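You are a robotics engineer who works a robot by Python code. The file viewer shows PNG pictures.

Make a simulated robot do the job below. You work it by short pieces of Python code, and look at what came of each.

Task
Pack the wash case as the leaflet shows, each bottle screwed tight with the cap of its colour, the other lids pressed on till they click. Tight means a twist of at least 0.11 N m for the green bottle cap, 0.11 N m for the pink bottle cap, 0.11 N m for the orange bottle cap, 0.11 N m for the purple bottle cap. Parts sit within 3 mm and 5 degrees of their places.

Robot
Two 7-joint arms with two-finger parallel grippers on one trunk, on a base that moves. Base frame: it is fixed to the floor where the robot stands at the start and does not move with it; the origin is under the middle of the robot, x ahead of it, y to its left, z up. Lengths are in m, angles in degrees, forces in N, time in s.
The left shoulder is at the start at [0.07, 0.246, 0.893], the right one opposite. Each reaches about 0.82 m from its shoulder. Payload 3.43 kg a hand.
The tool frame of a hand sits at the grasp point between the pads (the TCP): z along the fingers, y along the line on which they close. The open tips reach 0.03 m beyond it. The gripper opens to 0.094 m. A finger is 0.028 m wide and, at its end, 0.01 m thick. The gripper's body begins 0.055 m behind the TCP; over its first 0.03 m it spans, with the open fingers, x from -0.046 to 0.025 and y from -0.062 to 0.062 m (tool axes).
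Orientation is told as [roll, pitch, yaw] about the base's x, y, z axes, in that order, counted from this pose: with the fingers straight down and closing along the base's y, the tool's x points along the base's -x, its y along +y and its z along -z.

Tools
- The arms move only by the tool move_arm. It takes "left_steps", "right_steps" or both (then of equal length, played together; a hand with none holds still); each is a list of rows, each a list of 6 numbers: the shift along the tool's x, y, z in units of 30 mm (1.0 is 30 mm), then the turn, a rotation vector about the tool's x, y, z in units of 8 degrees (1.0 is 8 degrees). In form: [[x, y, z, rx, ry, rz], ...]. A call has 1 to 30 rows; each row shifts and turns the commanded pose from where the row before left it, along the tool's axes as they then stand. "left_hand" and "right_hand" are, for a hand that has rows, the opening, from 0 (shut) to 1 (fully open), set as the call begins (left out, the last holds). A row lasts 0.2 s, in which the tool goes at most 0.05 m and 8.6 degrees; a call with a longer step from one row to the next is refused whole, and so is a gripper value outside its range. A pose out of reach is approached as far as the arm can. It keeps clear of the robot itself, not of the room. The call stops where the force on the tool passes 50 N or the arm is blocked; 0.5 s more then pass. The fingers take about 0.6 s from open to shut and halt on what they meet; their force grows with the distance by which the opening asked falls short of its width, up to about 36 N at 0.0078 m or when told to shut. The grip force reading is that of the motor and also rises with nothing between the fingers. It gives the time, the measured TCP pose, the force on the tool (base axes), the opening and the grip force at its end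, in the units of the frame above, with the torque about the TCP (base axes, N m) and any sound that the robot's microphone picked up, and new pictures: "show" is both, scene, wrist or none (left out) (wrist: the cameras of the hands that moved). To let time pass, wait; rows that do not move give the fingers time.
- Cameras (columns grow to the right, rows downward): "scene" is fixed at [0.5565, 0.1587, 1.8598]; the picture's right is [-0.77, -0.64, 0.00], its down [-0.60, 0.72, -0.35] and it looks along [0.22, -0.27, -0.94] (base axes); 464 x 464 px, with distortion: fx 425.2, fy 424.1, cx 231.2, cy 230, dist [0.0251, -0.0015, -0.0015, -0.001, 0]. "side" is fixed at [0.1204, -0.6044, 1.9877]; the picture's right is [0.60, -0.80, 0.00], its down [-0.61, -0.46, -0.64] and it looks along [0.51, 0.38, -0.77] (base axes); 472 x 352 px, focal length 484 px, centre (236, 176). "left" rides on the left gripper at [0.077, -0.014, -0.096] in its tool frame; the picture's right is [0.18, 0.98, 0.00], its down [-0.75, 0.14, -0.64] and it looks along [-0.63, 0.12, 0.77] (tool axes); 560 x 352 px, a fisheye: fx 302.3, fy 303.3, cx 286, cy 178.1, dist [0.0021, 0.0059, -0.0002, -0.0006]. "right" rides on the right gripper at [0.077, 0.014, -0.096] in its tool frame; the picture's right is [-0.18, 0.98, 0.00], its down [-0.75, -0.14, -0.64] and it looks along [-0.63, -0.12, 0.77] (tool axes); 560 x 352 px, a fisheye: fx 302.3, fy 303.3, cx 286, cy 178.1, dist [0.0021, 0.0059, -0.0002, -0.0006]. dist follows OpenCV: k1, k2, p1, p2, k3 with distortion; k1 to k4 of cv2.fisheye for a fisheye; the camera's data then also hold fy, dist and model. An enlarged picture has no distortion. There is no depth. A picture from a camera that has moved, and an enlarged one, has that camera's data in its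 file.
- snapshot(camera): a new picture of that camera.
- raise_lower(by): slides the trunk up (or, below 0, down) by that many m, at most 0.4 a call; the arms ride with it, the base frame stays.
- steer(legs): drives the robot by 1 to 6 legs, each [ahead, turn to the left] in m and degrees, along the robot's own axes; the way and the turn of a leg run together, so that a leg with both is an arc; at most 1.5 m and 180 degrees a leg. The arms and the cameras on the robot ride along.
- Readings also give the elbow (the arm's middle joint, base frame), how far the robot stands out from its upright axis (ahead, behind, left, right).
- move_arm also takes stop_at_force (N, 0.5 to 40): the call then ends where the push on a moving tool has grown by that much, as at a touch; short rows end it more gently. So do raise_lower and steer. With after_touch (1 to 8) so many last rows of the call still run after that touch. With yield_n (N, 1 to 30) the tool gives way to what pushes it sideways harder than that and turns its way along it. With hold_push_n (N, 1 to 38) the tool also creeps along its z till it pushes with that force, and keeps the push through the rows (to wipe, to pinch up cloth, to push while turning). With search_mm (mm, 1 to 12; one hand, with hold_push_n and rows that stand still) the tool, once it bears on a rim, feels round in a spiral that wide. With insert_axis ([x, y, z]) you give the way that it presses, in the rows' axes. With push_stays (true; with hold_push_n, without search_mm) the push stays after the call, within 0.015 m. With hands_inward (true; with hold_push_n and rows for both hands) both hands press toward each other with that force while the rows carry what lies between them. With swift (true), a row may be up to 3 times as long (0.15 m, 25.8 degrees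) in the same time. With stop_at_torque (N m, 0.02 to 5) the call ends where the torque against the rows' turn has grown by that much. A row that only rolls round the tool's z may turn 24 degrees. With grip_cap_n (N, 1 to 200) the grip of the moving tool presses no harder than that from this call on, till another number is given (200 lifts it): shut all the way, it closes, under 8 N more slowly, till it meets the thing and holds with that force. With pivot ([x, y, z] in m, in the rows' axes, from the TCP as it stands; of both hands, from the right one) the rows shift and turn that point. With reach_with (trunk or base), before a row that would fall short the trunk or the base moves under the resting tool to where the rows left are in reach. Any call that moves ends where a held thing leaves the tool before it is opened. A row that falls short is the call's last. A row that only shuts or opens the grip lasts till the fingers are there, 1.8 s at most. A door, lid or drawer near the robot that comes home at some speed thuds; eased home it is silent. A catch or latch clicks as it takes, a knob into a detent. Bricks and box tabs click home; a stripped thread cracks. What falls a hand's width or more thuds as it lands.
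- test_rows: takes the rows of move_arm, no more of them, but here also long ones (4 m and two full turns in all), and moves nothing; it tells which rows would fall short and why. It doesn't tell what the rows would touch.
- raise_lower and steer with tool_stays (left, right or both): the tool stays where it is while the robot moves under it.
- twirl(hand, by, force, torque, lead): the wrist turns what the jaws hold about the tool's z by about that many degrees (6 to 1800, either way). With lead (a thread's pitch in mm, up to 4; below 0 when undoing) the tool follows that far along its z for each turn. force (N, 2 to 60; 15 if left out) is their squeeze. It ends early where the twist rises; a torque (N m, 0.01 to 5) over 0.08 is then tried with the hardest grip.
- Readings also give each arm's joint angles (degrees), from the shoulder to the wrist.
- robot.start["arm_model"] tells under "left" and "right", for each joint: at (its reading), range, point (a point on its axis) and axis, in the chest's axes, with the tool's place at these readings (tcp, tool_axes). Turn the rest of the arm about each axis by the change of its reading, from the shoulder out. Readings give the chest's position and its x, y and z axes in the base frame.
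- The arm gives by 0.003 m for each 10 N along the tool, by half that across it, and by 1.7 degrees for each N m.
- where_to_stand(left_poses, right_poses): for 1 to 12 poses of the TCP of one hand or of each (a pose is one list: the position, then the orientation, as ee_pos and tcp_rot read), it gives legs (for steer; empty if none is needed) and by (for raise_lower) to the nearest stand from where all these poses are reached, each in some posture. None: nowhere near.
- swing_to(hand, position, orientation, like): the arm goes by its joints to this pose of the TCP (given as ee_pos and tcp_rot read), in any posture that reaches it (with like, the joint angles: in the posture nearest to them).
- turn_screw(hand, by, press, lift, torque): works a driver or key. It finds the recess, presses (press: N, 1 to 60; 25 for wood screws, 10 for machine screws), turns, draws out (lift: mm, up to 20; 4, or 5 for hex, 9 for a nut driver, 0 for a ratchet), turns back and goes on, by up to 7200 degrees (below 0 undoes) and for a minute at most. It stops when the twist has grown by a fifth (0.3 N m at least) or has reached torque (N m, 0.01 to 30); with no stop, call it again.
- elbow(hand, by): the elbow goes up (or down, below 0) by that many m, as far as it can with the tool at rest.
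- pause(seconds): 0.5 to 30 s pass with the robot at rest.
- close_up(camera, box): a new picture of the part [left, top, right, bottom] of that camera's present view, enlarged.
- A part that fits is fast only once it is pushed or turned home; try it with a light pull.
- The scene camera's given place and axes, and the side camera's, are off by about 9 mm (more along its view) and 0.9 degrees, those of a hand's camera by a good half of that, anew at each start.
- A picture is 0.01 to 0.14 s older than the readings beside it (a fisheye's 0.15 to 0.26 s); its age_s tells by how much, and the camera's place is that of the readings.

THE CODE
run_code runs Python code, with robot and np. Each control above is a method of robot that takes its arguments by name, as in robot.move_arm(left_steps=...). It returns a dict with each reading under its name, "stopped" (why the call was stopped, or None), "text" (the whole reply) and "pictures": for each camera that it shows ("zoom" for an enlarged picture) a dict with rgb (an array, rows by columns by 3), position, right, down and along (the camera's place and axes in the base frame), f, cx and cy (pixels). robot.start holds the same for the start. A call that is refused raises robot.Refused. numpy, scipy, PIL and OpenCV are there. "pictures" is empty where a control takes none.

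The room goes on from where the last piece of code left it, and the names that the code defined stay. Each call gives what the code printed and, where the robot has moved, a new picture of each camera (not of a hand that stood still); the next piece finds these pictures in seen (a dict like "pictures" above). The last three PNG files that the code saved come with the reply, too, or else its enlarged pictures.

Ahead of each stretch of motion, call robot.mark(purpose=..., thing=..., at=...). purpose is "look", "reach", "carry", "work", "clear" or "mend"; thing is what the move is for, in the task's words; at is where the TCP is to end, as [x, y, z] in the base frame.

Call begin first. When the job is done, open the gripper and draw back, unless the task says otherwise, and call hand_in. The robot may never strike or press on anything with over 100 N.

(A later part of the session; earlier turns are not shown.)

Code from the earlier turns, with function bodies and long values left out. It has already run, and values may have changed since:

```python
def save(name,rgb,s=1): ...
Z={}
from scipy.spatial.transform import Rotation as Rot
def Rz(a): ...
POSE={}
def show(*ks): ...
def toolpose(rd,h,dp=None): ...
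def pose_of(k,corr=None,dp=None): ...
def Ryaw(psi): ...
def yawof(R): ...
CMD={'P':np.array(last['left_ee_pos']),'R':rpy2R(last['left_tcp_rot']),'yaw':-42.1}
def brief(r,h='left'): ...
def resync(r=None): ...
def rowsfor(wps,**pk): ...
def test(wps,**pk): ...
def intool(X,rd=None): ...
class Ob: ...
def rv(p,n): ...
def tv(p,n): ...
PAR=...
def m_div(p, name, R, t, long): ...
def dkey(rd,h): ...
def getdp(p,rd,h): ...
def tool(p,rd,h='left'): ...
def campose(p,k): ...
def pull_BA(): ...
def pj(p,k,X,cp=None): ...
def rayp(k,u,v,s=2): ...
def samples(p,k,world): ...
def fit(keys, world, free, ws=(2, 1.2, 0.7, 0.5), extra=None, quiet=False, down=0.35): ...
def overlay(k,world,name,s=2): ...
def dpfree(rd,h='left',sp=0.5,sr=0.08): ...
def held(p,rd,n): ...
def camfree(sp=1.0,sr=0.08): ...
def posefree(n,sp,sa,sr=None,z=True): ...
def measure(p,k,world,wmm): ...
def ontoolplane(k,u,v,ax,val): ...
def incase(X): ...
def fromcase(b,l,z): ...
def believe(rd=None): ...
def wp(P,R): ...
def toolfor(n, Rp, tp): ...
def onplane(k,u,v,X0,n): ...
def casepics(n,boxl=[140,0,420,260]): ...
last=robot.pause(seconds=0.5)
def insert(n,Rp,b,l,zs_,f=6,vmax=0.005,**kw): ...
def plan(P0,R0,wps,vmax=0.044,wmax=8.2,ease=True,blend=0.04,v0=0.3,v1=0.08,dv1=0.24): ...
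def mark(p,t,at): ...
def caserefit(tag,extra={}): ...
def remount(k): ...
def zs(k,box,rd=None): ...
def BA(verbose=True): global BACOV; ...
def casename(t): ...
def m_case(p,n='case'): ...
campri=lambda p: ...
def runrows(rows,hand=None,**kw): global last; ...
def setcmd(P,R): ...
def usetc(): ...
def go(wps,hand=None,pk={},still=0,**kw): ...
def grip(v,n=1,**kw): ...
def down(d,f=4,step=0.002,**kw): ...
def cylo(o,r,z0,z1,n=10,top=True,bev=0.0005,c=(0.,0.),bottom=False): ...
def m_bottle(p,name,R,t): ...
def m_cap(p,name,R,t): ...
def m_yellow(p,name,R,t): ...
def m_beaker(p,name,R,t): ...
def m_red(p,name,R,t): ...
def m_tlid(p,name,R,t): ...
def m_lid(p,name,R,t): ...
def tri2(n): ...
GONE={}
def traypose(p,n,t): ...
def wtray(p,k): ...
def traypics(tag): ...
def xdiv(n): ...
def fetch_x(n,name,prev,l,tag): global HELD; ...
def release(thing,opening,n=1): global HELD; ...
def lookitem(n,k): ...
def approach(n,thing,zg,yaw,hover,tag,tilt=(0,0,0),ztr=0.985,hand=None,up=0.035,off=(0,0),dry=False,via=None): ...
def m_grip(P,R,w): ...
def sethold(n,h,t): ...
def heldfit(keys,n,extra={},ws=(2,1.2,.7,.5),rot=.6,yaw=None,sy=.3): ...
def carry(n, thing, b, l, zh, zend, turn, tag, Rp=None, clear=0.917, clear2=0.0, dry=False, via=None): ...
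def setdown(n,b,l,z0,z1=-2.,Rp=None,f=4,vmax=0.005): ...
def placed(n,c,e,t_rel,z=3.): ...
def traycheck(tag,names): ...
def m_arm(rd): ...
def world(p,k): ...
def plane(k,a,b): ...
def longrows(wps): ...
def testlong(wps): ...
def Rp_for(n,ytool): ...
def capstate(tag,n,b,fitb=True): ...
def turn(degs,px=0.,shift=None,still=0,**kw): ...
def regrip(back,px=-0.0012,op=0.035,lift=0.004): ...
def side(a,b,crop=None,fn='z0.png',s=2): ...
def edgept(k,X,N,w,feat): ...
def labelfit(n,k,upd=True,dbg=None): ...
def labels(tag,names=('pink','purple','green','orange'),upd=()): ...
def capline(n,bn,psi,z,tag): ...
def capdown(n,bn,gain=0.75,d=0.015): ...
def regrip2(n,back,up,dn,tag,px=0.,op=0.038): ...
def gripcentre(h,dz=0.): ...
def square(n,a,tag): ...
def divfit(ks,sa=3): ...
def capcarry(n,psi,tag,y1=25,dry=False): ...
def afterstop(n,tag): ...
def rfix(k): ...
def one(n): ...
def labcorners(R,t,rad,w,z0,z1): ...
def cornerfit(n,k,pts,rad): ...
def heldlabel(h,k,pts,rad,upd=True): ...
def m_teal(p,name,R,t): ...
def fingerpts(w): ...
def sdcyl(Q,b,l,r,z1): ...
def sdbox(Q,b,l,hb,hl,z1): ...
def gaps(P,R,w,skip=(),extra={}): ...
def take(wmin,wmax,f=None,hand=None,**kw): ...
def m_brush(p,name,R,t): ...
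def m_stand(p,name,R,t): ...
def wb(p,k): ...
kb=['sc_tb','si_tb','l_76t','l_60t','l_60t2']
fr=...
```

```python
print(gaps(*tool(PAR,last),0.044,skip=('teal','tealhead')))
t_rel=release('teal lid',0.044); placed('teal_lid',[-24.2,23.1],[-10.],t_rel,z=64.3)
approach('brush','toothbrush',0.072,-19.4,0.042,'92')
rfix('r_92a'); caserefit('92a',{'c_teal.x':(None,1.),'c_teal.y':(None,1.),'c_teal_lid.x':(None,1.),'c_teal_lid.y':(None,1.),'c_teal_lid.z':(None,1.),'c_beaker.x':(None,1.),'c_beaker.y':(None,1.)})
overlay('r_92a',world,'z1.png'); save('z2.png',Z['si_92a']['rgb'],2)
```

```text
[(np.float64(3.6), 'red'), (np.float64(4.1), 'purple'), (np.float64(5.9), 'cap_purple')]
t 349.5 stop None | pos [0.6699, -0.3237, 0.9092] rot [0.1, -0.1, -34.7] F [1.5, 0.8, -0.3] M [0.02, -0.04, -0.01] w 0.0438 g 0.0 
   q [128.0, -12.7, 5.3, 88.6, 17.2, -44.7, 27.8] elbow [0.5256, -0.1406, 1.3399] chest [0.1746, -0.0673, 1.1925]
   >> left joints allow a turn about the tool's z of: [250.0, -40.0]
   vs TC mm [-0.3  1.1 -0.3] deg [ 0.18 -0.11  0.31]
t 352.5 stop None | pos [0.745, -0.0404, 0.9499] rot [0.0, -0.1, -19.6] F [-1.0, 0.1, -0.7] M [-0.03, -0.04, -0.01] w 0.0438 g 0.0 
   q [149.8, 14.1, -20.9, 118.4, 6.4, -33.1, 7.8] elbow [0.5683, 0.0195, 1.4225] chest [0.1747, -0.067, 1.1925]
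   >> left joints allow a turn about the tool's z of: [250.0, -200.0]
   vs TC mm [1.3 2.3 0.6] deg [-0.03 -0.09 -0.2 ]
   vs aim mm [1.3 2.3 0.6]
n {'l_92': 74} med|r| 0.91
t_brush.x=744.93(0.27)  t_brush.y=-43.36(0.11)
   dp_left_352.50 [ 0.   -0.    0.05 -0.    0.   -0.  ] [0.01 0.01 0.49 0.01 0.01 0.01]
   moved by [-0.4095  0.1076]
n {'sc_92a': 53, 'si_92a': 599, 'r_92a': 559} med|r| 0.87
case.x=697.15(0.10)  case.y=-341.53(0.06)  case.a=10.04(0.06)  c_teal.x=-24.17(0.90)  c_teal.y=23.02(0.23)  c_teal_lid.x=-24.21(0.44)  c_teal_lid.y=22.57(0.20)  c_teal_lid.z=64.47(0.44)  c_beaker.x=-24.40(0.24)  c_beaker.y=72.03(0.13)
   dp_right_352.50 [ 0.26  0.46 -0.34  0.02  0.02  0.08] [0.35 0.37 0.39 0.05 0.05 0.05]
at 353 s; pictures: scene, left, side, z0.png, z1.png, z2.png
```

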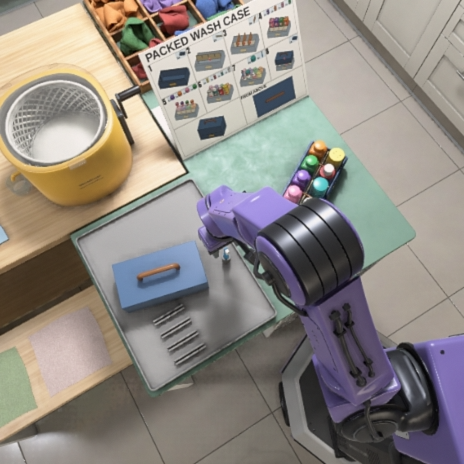

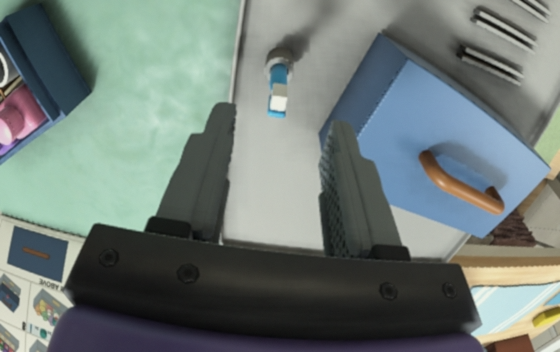

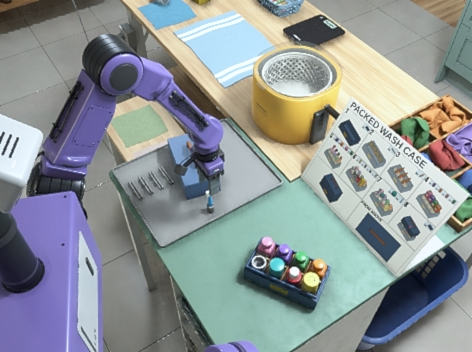

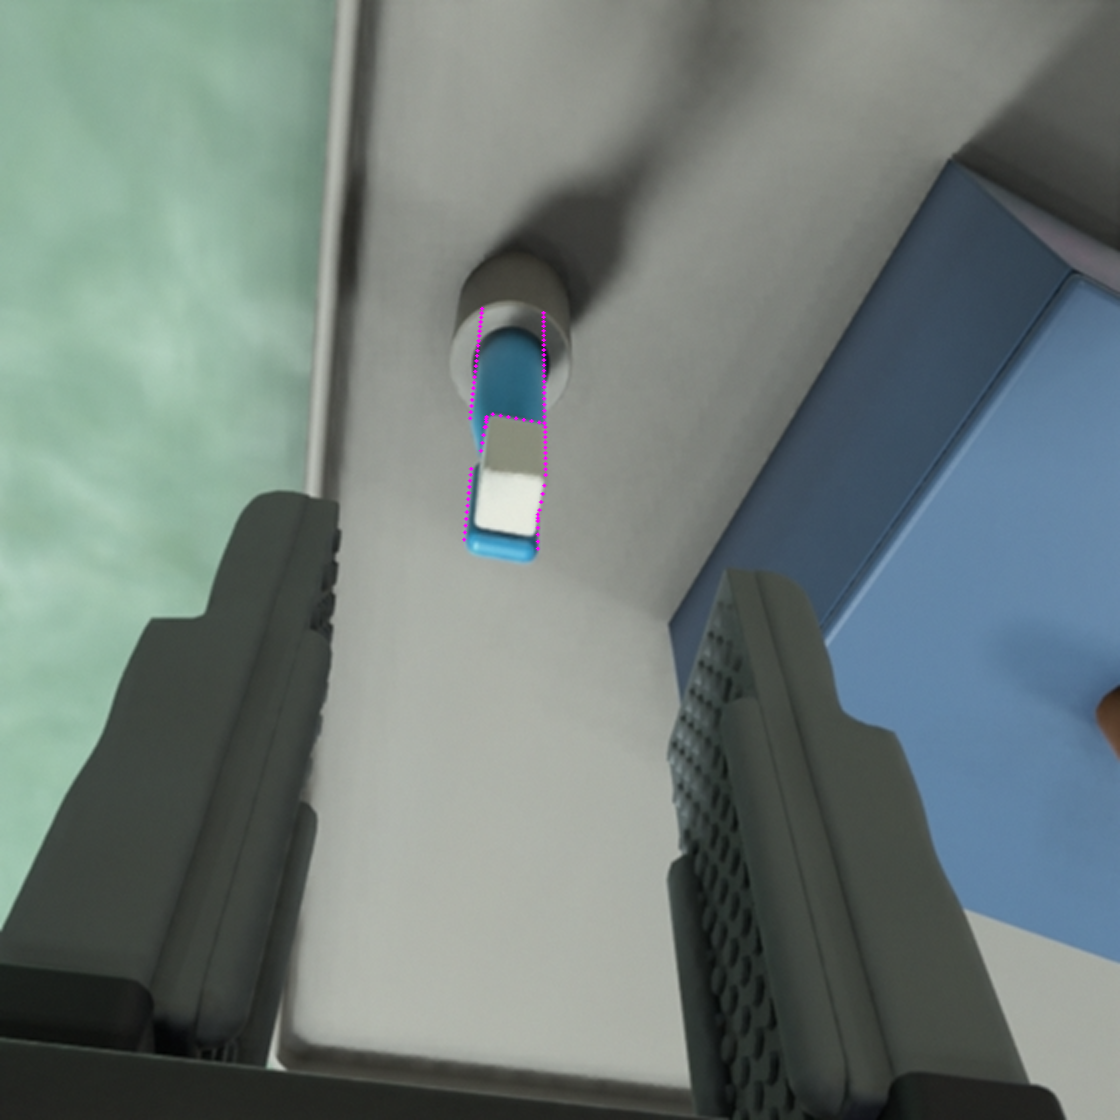

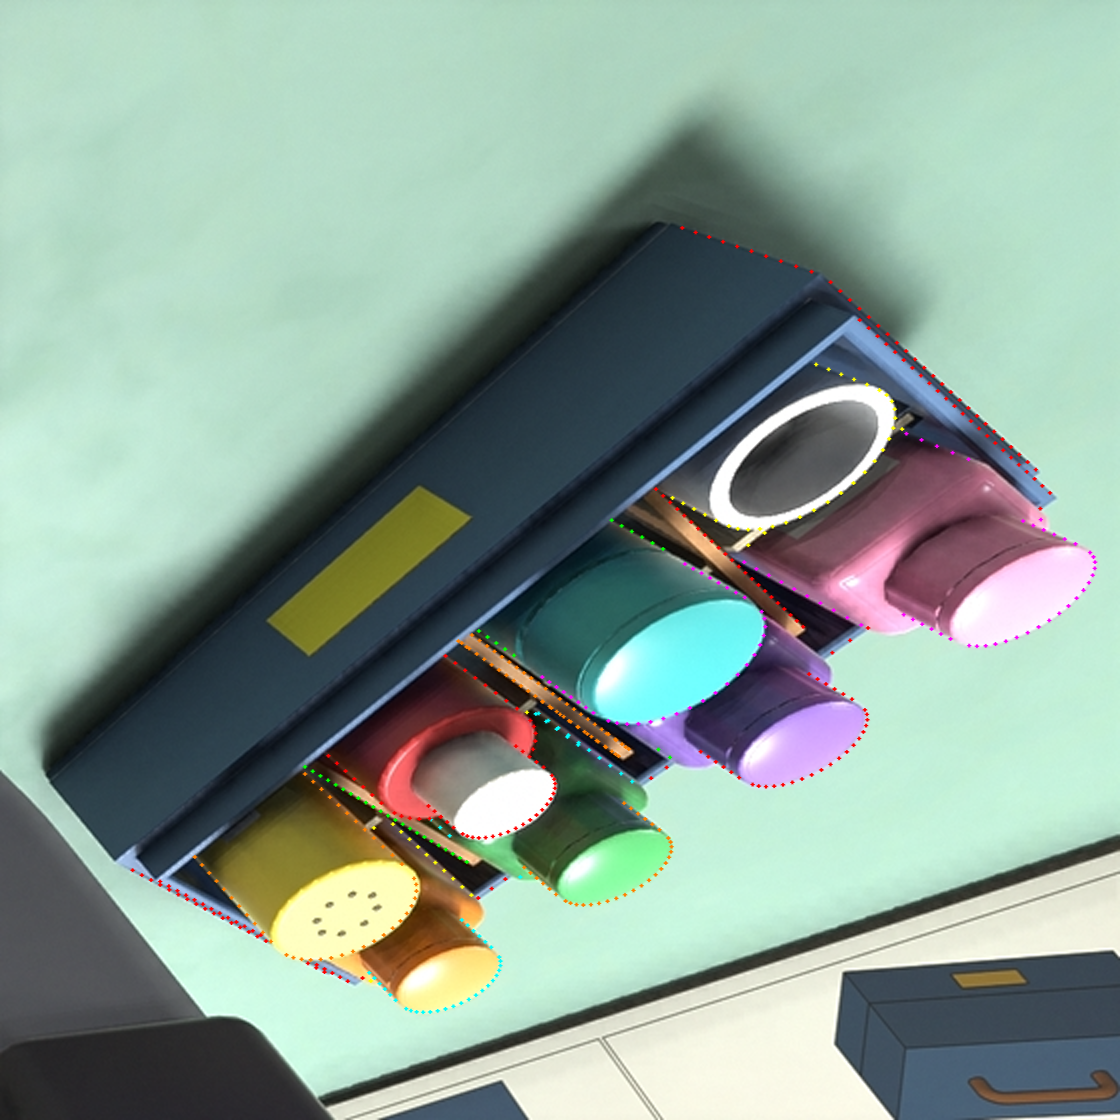

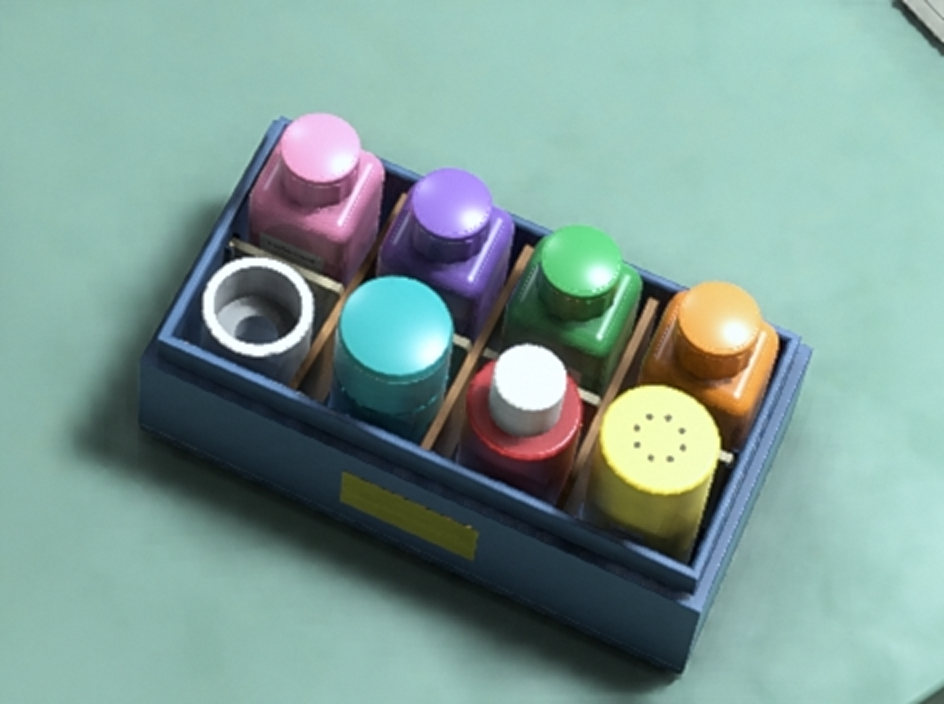

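```python
believe(); R,X=traypose(PAR,'brush',last['time']); G=X+[0,0,0.072-0.03+0.06]; G=X+[0,0,0.072]-Ryaw(-19.4)@[0,0,0.03]; d=CMD['P'][2]-G[2]
mark('reach','toothbrush',G)
r=go([(G+[0,0,d*0.55],-19.4),(G,-19.4)],hand=0.026/0.094,pk=dict(vmax=0.014,v1=0.2,dv1=0.4),still=1)
zs('l_93',[200,20,370,190]); zs('si_93',[188,176,232,220]); zs('sc_93',[205,232,249,276])
rd=last
fit(['l_93','si_93','sc_93'],wb,{**dpfree(rd,'left',.8,.1),'t_brush.a':(None,1.)},ws=(1.5,1,.7,.5))
P,Rt=tool(PAR,last); R,X=traypose(PAR,'brush',last['time']); print('brush in tool',(Rt.T@(X-P)*1000).round(2),np.degrees(np.arctan2(*(Rt.T@R[:,0])[1::-1])))
overlay('l_93',wb,'z0.png'); overlay('si_93',wb,'z1.png')
```

```text
t 354.2 stop None | pos [0.7407, -0.0432, 0.9069] rot [0.0, 0.1, -19.1] F [-0.6, 0.0, 0.0] M [0.0, 0.01, 0.01] w 0.0261 g 0.2 
   q [142.4, 16.0, -18.8, 117.0, 5.3, -26.2, 6.4] elbow [0.5929, 0.0058, 1.3924] chest [0.1747, -0.0672, 1.1925]
   >> left joints allow a turn about the tool's z of: [250.0, -210.0]
   vs TC mm [-1.7  0.8 -0. ] deg [0.   0.01 0.13]
   vs aim mm [-2.6 -0.6 -0.4]
n {'l_93': 93, 'si_93': 47, 'sc_93': 14} med|r| 0.41
t_brush.a=160.82(0.64)
   dp_left_354.20 [ 0.12  0.22  0.22 -0.02 -0.   -0.  ] [0.36 0.11 0.59 0.08 0.1  0.1 ]
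brush in tool [ -2.34   1.23 101.79] -0.07112696952617102
at 354 s; pictures: scene, left, side, z0.png, z1.png
```

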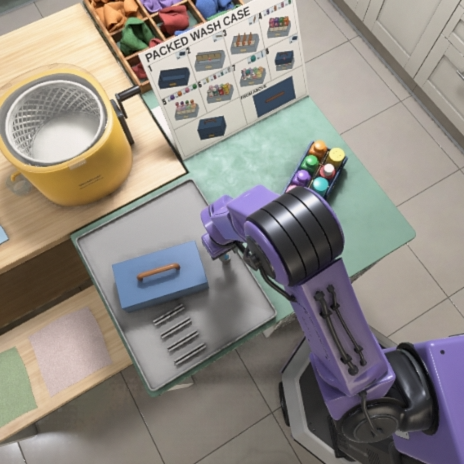

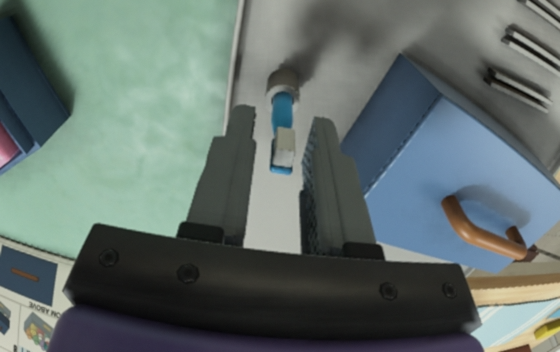

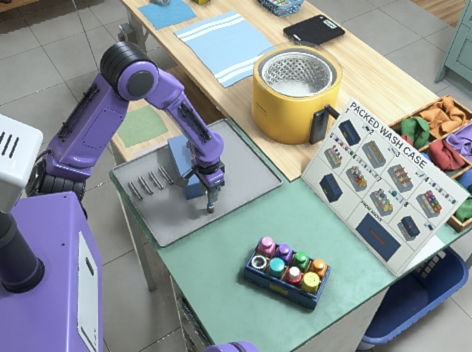

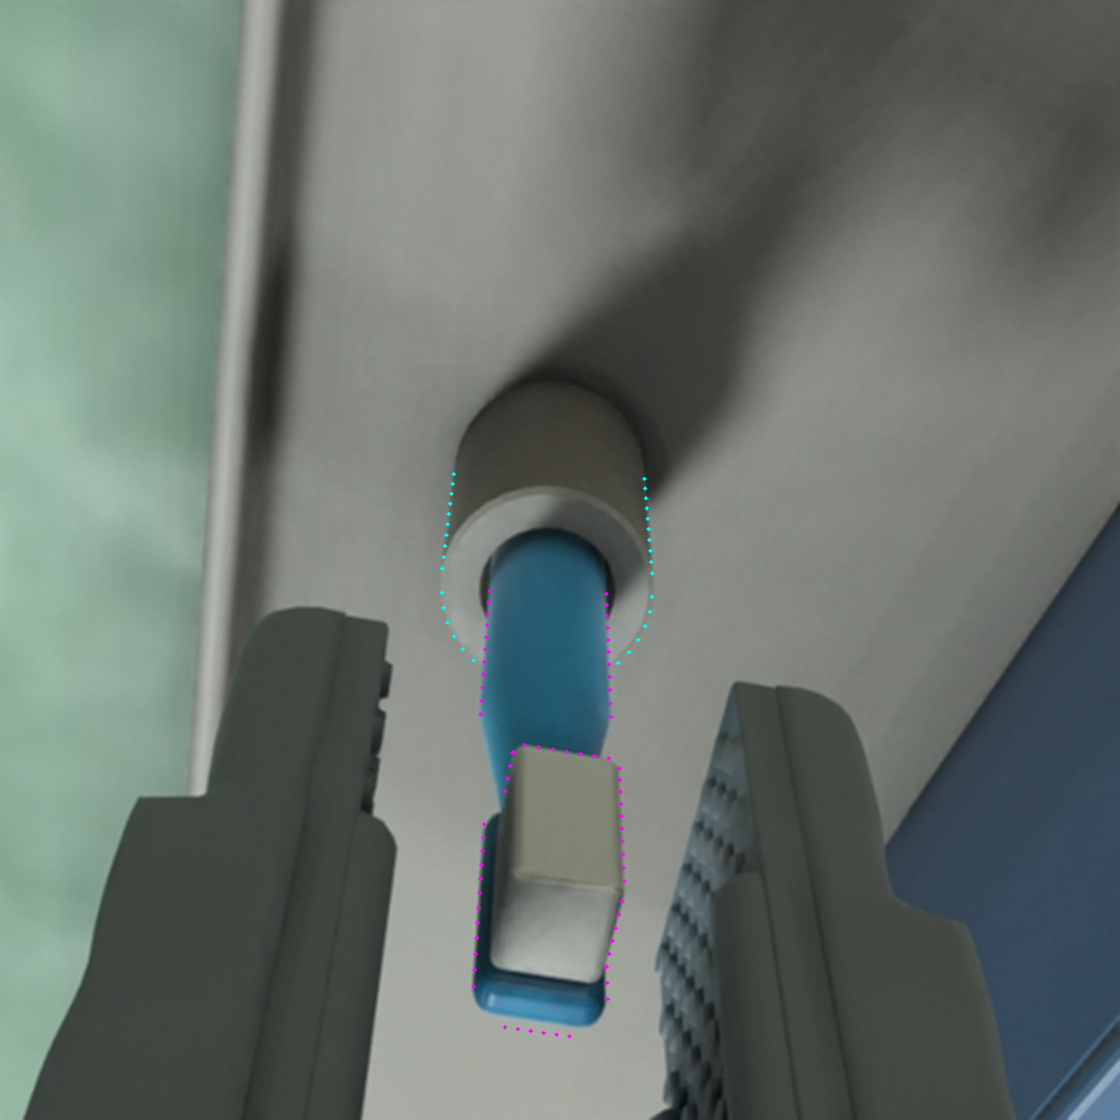

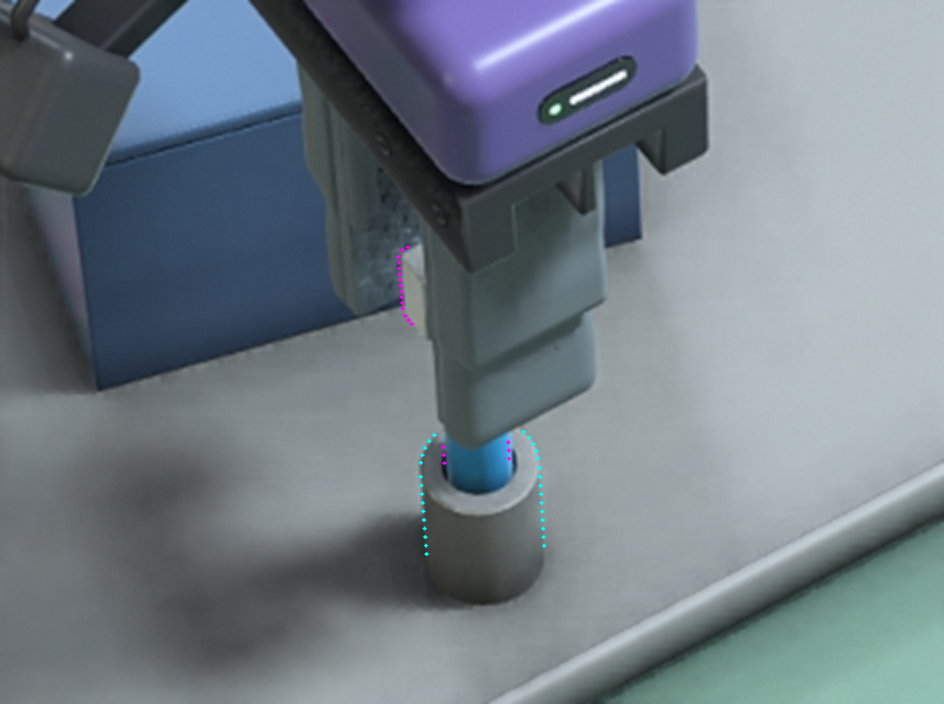

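```python
PAR['tb_H']=98.3
r=runrows([[0,0.9/30,0,0,0,0],[0.]*6,[0.]*6],0.0); usetc()
zs('l_94',[200,20,370,190]); zs('si_94',[188,176,232,220]); zs('sc_94',[205,232,249,276])
GONE['brush']=r['time']-0.05; sethold('brush','h_brush',r['time']-0.1)
def wh(p,k): rd=POSE[k]; return [m_grip(*tool(p,rd),rd['left_width']),m_brush(p,'brush',*held(p,rd,'h_brush')),m_stand(p,'stand',*traypose(p,'stand',rd['time']))]
overlay('l_94',wh,'z0.png'); overlay('si_94',wh,'z1.png')
```

```text
t 355.2 stop None | pos [0.7397, -0.0419, 0.9069] rot [0.0, 0.1, -19.1] F [-0.6, -0.4, 0.9] M [0.03, 0.01, 0.0] w 0.0092 g 36.2 
   q [142.3, 16.1, -18.9, 116.8, 5.3, -26.3, 6.4] elbow [0.5938, 0.0056, 1.3952] chest [0.1746, -0.0672, 1.1925]
   >> left joints allow a turn about the tool's z of: [250.0, -210.0]
   vs TC mm [-2.4  1.  -0. ] deg [0.   0.01 0.11]
in hand [  -3.8   -0.5 -101.6] [-0.   0.1  0.1]
at 355 s; pictures: scene, left, side, z0.png, z1.png
```

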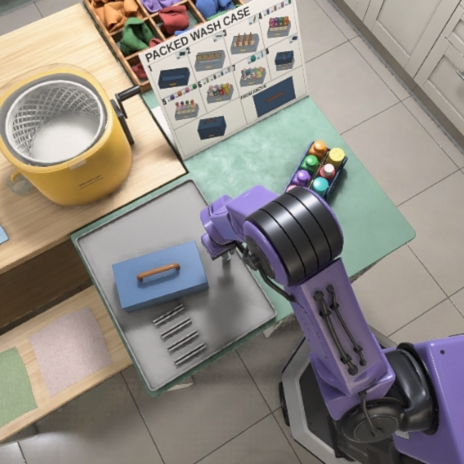

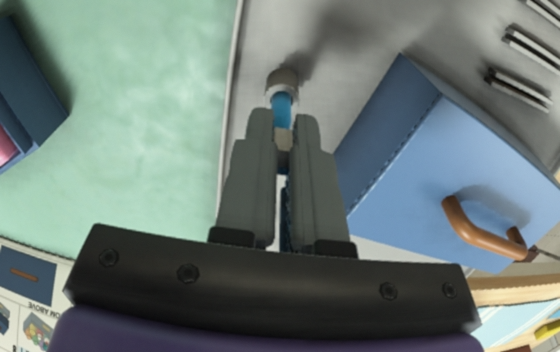

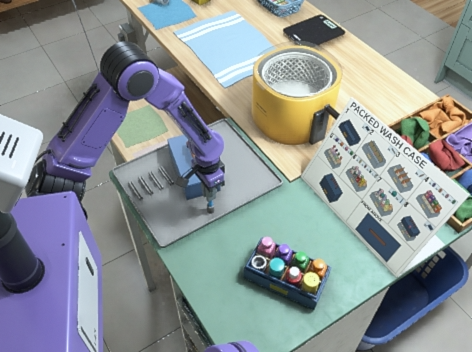

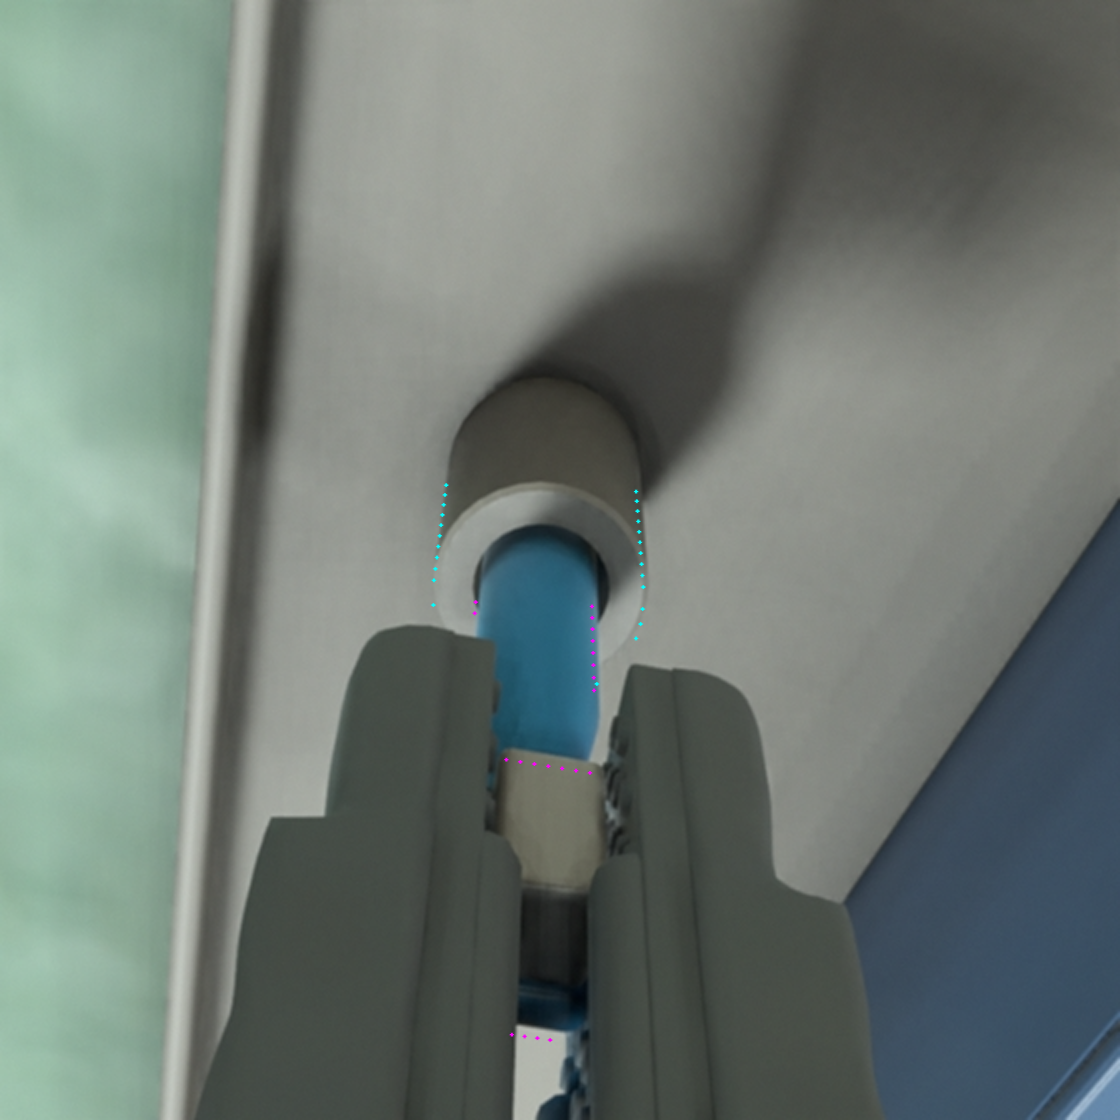

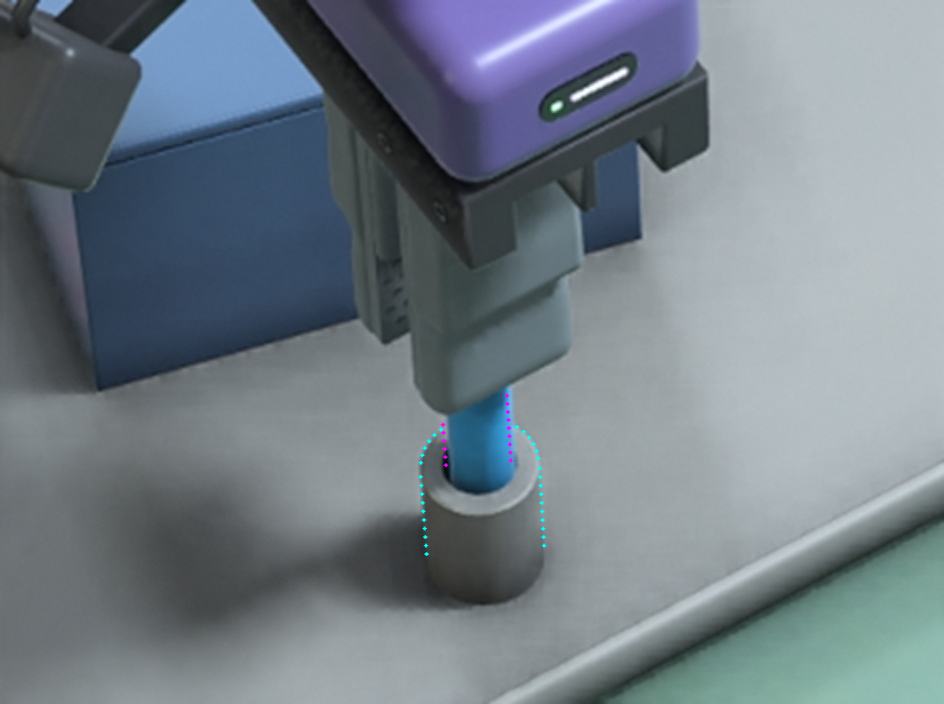

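```python
n='brush'; h='h_brush'; PAR['h_brush.x']=-3.3
usetc(); y0=CMD['yaw']; t0=wp(CMD['P'],CMD['R'])[2]; Rp=rv(PAR,'case')@Rz(180)
bb,bl=PAR['c_beaker.x'],PAR['c_beaker.y']
Hh=wp(*toolfor(h,Rp,fromcase(bb,bl,68))); print(Hh)
lift=[3,6,9,12]; rows1=[list(np.r_[CMD['R'].T@[0,0,d/30],0,0,0]) for d in lift]
P0=CMD['P']+[0,0,sum(lift)/1000]; plan.yaw=y0
w=[(P0+[0,0,0.085],y0,t0),(np.r_[Hh[0][:2],Hh[0][2]+0.047],Hh[1],Hh[2]),Hh]
rows2,P,R,Q=plan(P0,CMD['R'],w,blend=0.035,v0=0.45); rows=rows1+rows2+[[0.]*6]
print(len(rows),robot.test_rows(left_steps=[[float(x) for x in q] for q in rows])['text']); print(Q[:,:4].round(3))
mark('carry','toothbrush',Hh[0]-[0,0,0.063]); r=runrows(rows); CMD['yaw']=Hh[1]; usetc()
ks=casepics('95',[200,10,370,180]); zs('r_95z',[490,60,560,140]); zs('si_95z',[236,232,284,280]); show('l_95','r_95z','si_95z')
```

```text
(array([ 0.6575, -0.2754,  0.9716]), np.float64(9.968296762312018), array([0. , 0.1, 0. ]))
17 every row is in reach
[[  0.741  -0.043   0.955 -19.194]
 [  0.741  -0.043   0.986 -19.194]
 [  0.735  -0.059   1.019 -17.08 ]
 [  0.722  -0.096   1.021 -12.441]
 [  0.708  -0.134   1.021  -7.768]
 [  0.695  -0.171   1.02   -3.095]
 [  0.682  -0.208   1.02    1.579]
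 [  0.668  -0.246   1.019   6.252]
 [  0.659  -0.272   1.009   9.597]
 [  0.657  -0.275   0.988   9.968]
 [  0.657  -0.275   0.975   9.968]
 [  0.657  -0.275   0.972   9.968]]
t 358.9 stop None | pos [0.6586, -0.275, 0.9722] rot [0.0, 0.2, 9.8] F [0.2, 0.4, -0.7] M [0.0, -0.03, -0.03] w 0.0092 g 35.7 
   q [143.2, -11.0, 4.7, 103.0, 21.5, -45.9, 67.0] elbow [0.5002, -0.1017, 1.4026] chest [0.1747, -0.0673, 1.192]
   >> left joints allow a turn about the tool's z of: [310.0, -20.0]
   vs TC mm [1.1 0.4 0.6] deg [-0.02  0.1  -0.17]
at 359 s; pictures: scene, left, side, z0.png, z1.png, z2.png
```

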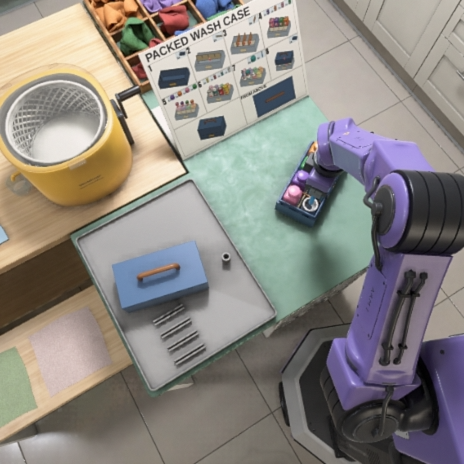

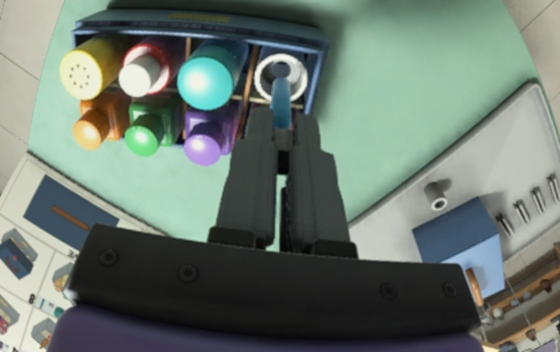

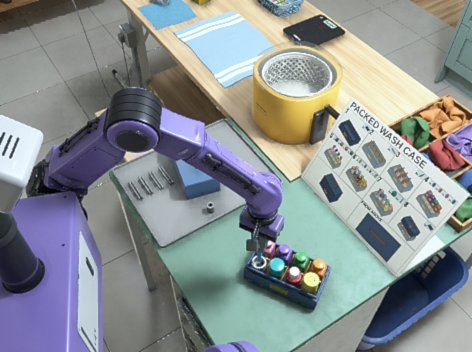

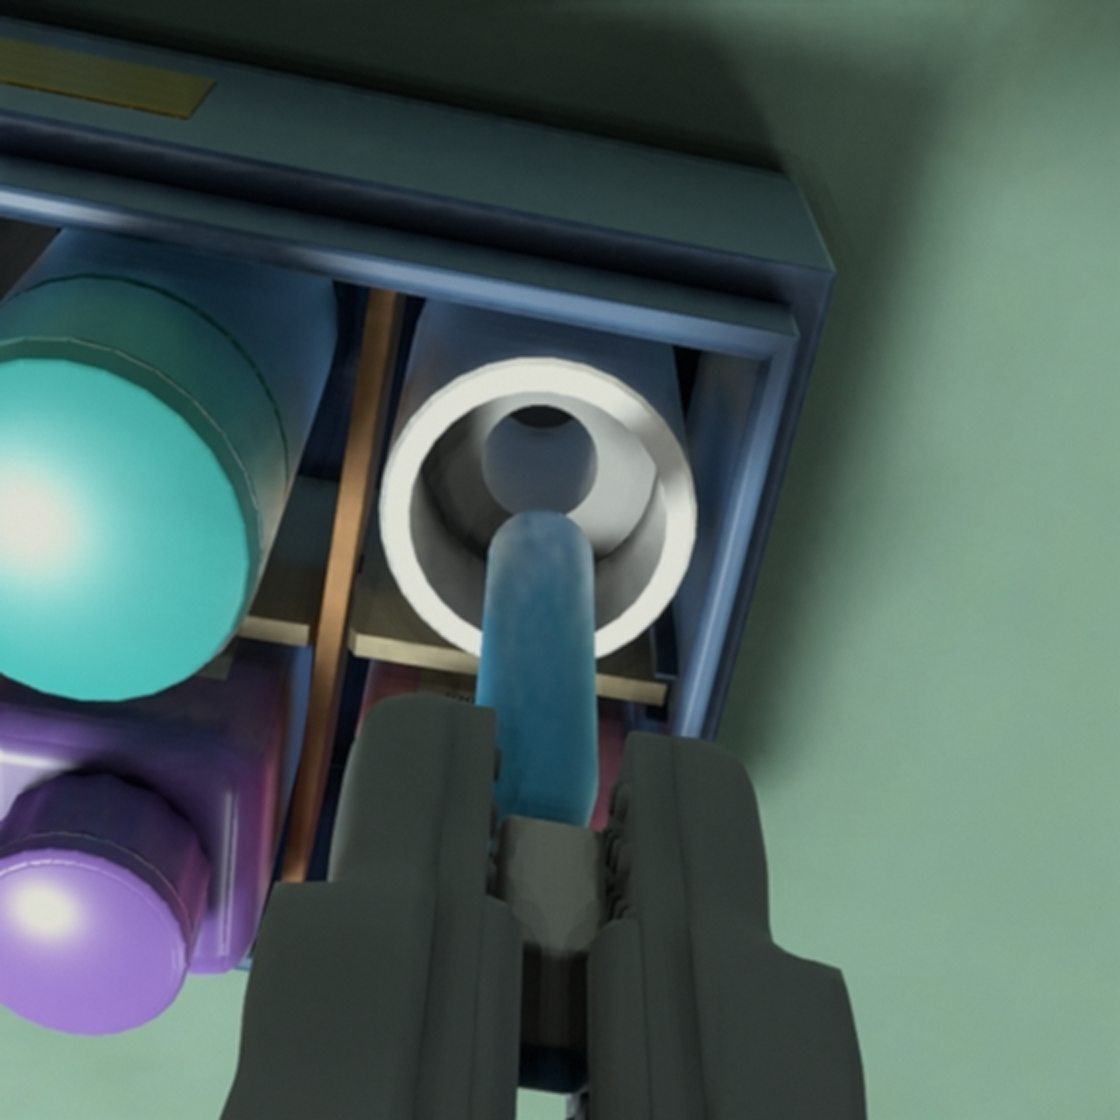

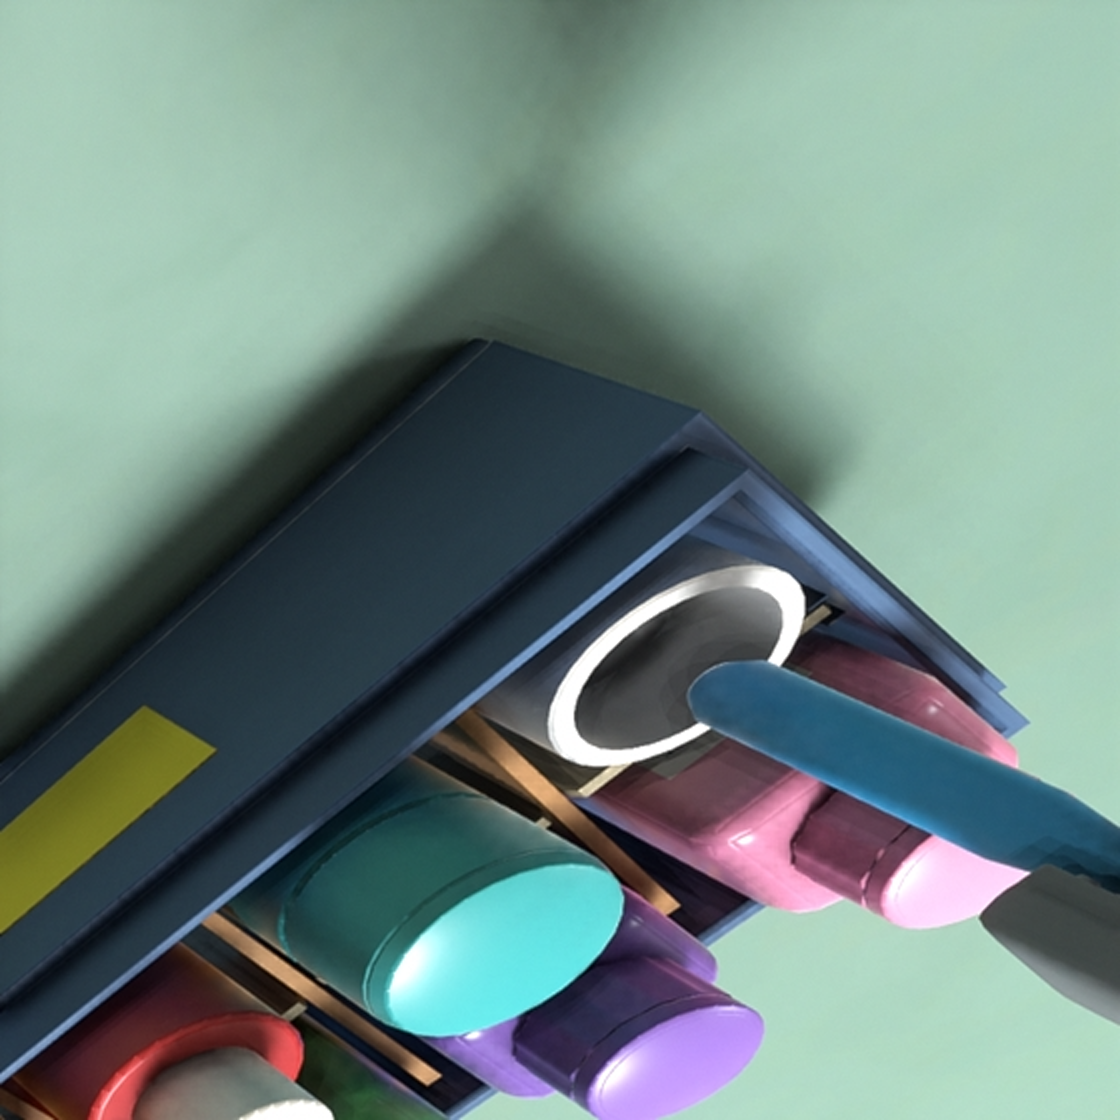

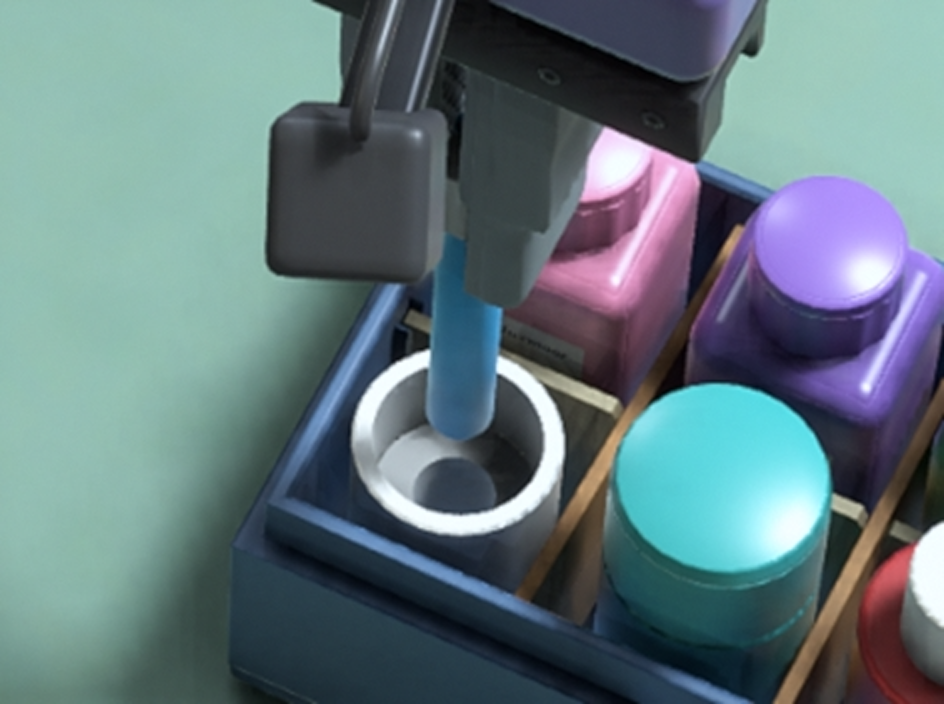

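```python
PAR['tb_z0']=7.; rfix('r_95'); zs('sc_95z',[288,178,332,222])
kk=['l_95','r_95','r_95z','si_95z','sc_95z','si_95']
rd=last
fit(kk,world,{'h_brush.x':(None,2.5),'h_brush.y':(0.,1.),'h_brush.rx':(0.,1.),'h_brush.ry':(0.,2.),**dpfree(rd,'left',.8,.12),**dpfree(rd,'right'),'c_beaker.x':(None,.4),'c_beaker.y':(None,.4)},ws=(2,1.2,.7,.5))
R,t=held(PAR,rd,h); Rc=rv(PAR,'case').T@R; print('foot',incase(t).round(2),'top',incase(t+R@[0,0,.098]).round(2),Rot.from_matrix(Rc).as_euler('zyx',degrees=True).round(2))
overlay('l_95',world,'z0.png'); overlay('r_95z',world,'z1.png'); overlay('sc_95z',world,'z2.png')
```

```text
n {'l_95': 271, 'r_95': 580, 'r_95z': 352, 'si_95z': 285, 'sc_95z': 224, 'si_95': 566} med|r| 0.82
h_brush.x=-2.50(0.27)  h_brush.y=-0.04(0.13)  h_brush.rx=0.03(0.23)  h_brush.ry=-0.02(0.20)  c_beaker.x=-24.39(0.08)  c_beaker.y=71.99(0.06)
   dp_left_358.90 [ 0.02  0.21  0.07 -0.   -0.03 -0.03] [0.25 0.17 0.34 0.08 0.1  0.09]
   dp_right_358.90 [ 0.27  0.77 -0.33  0.02  0.01  0.11] [0.3  0.32 0.37 0.04 0.05 0.04]
foot [-24.1   72.45  68.63] top [-23.78  72.52 166.63] [179.8    0.19  -0.04]
at 359 s; pictures: z0.png, z1.png, z2.png
```

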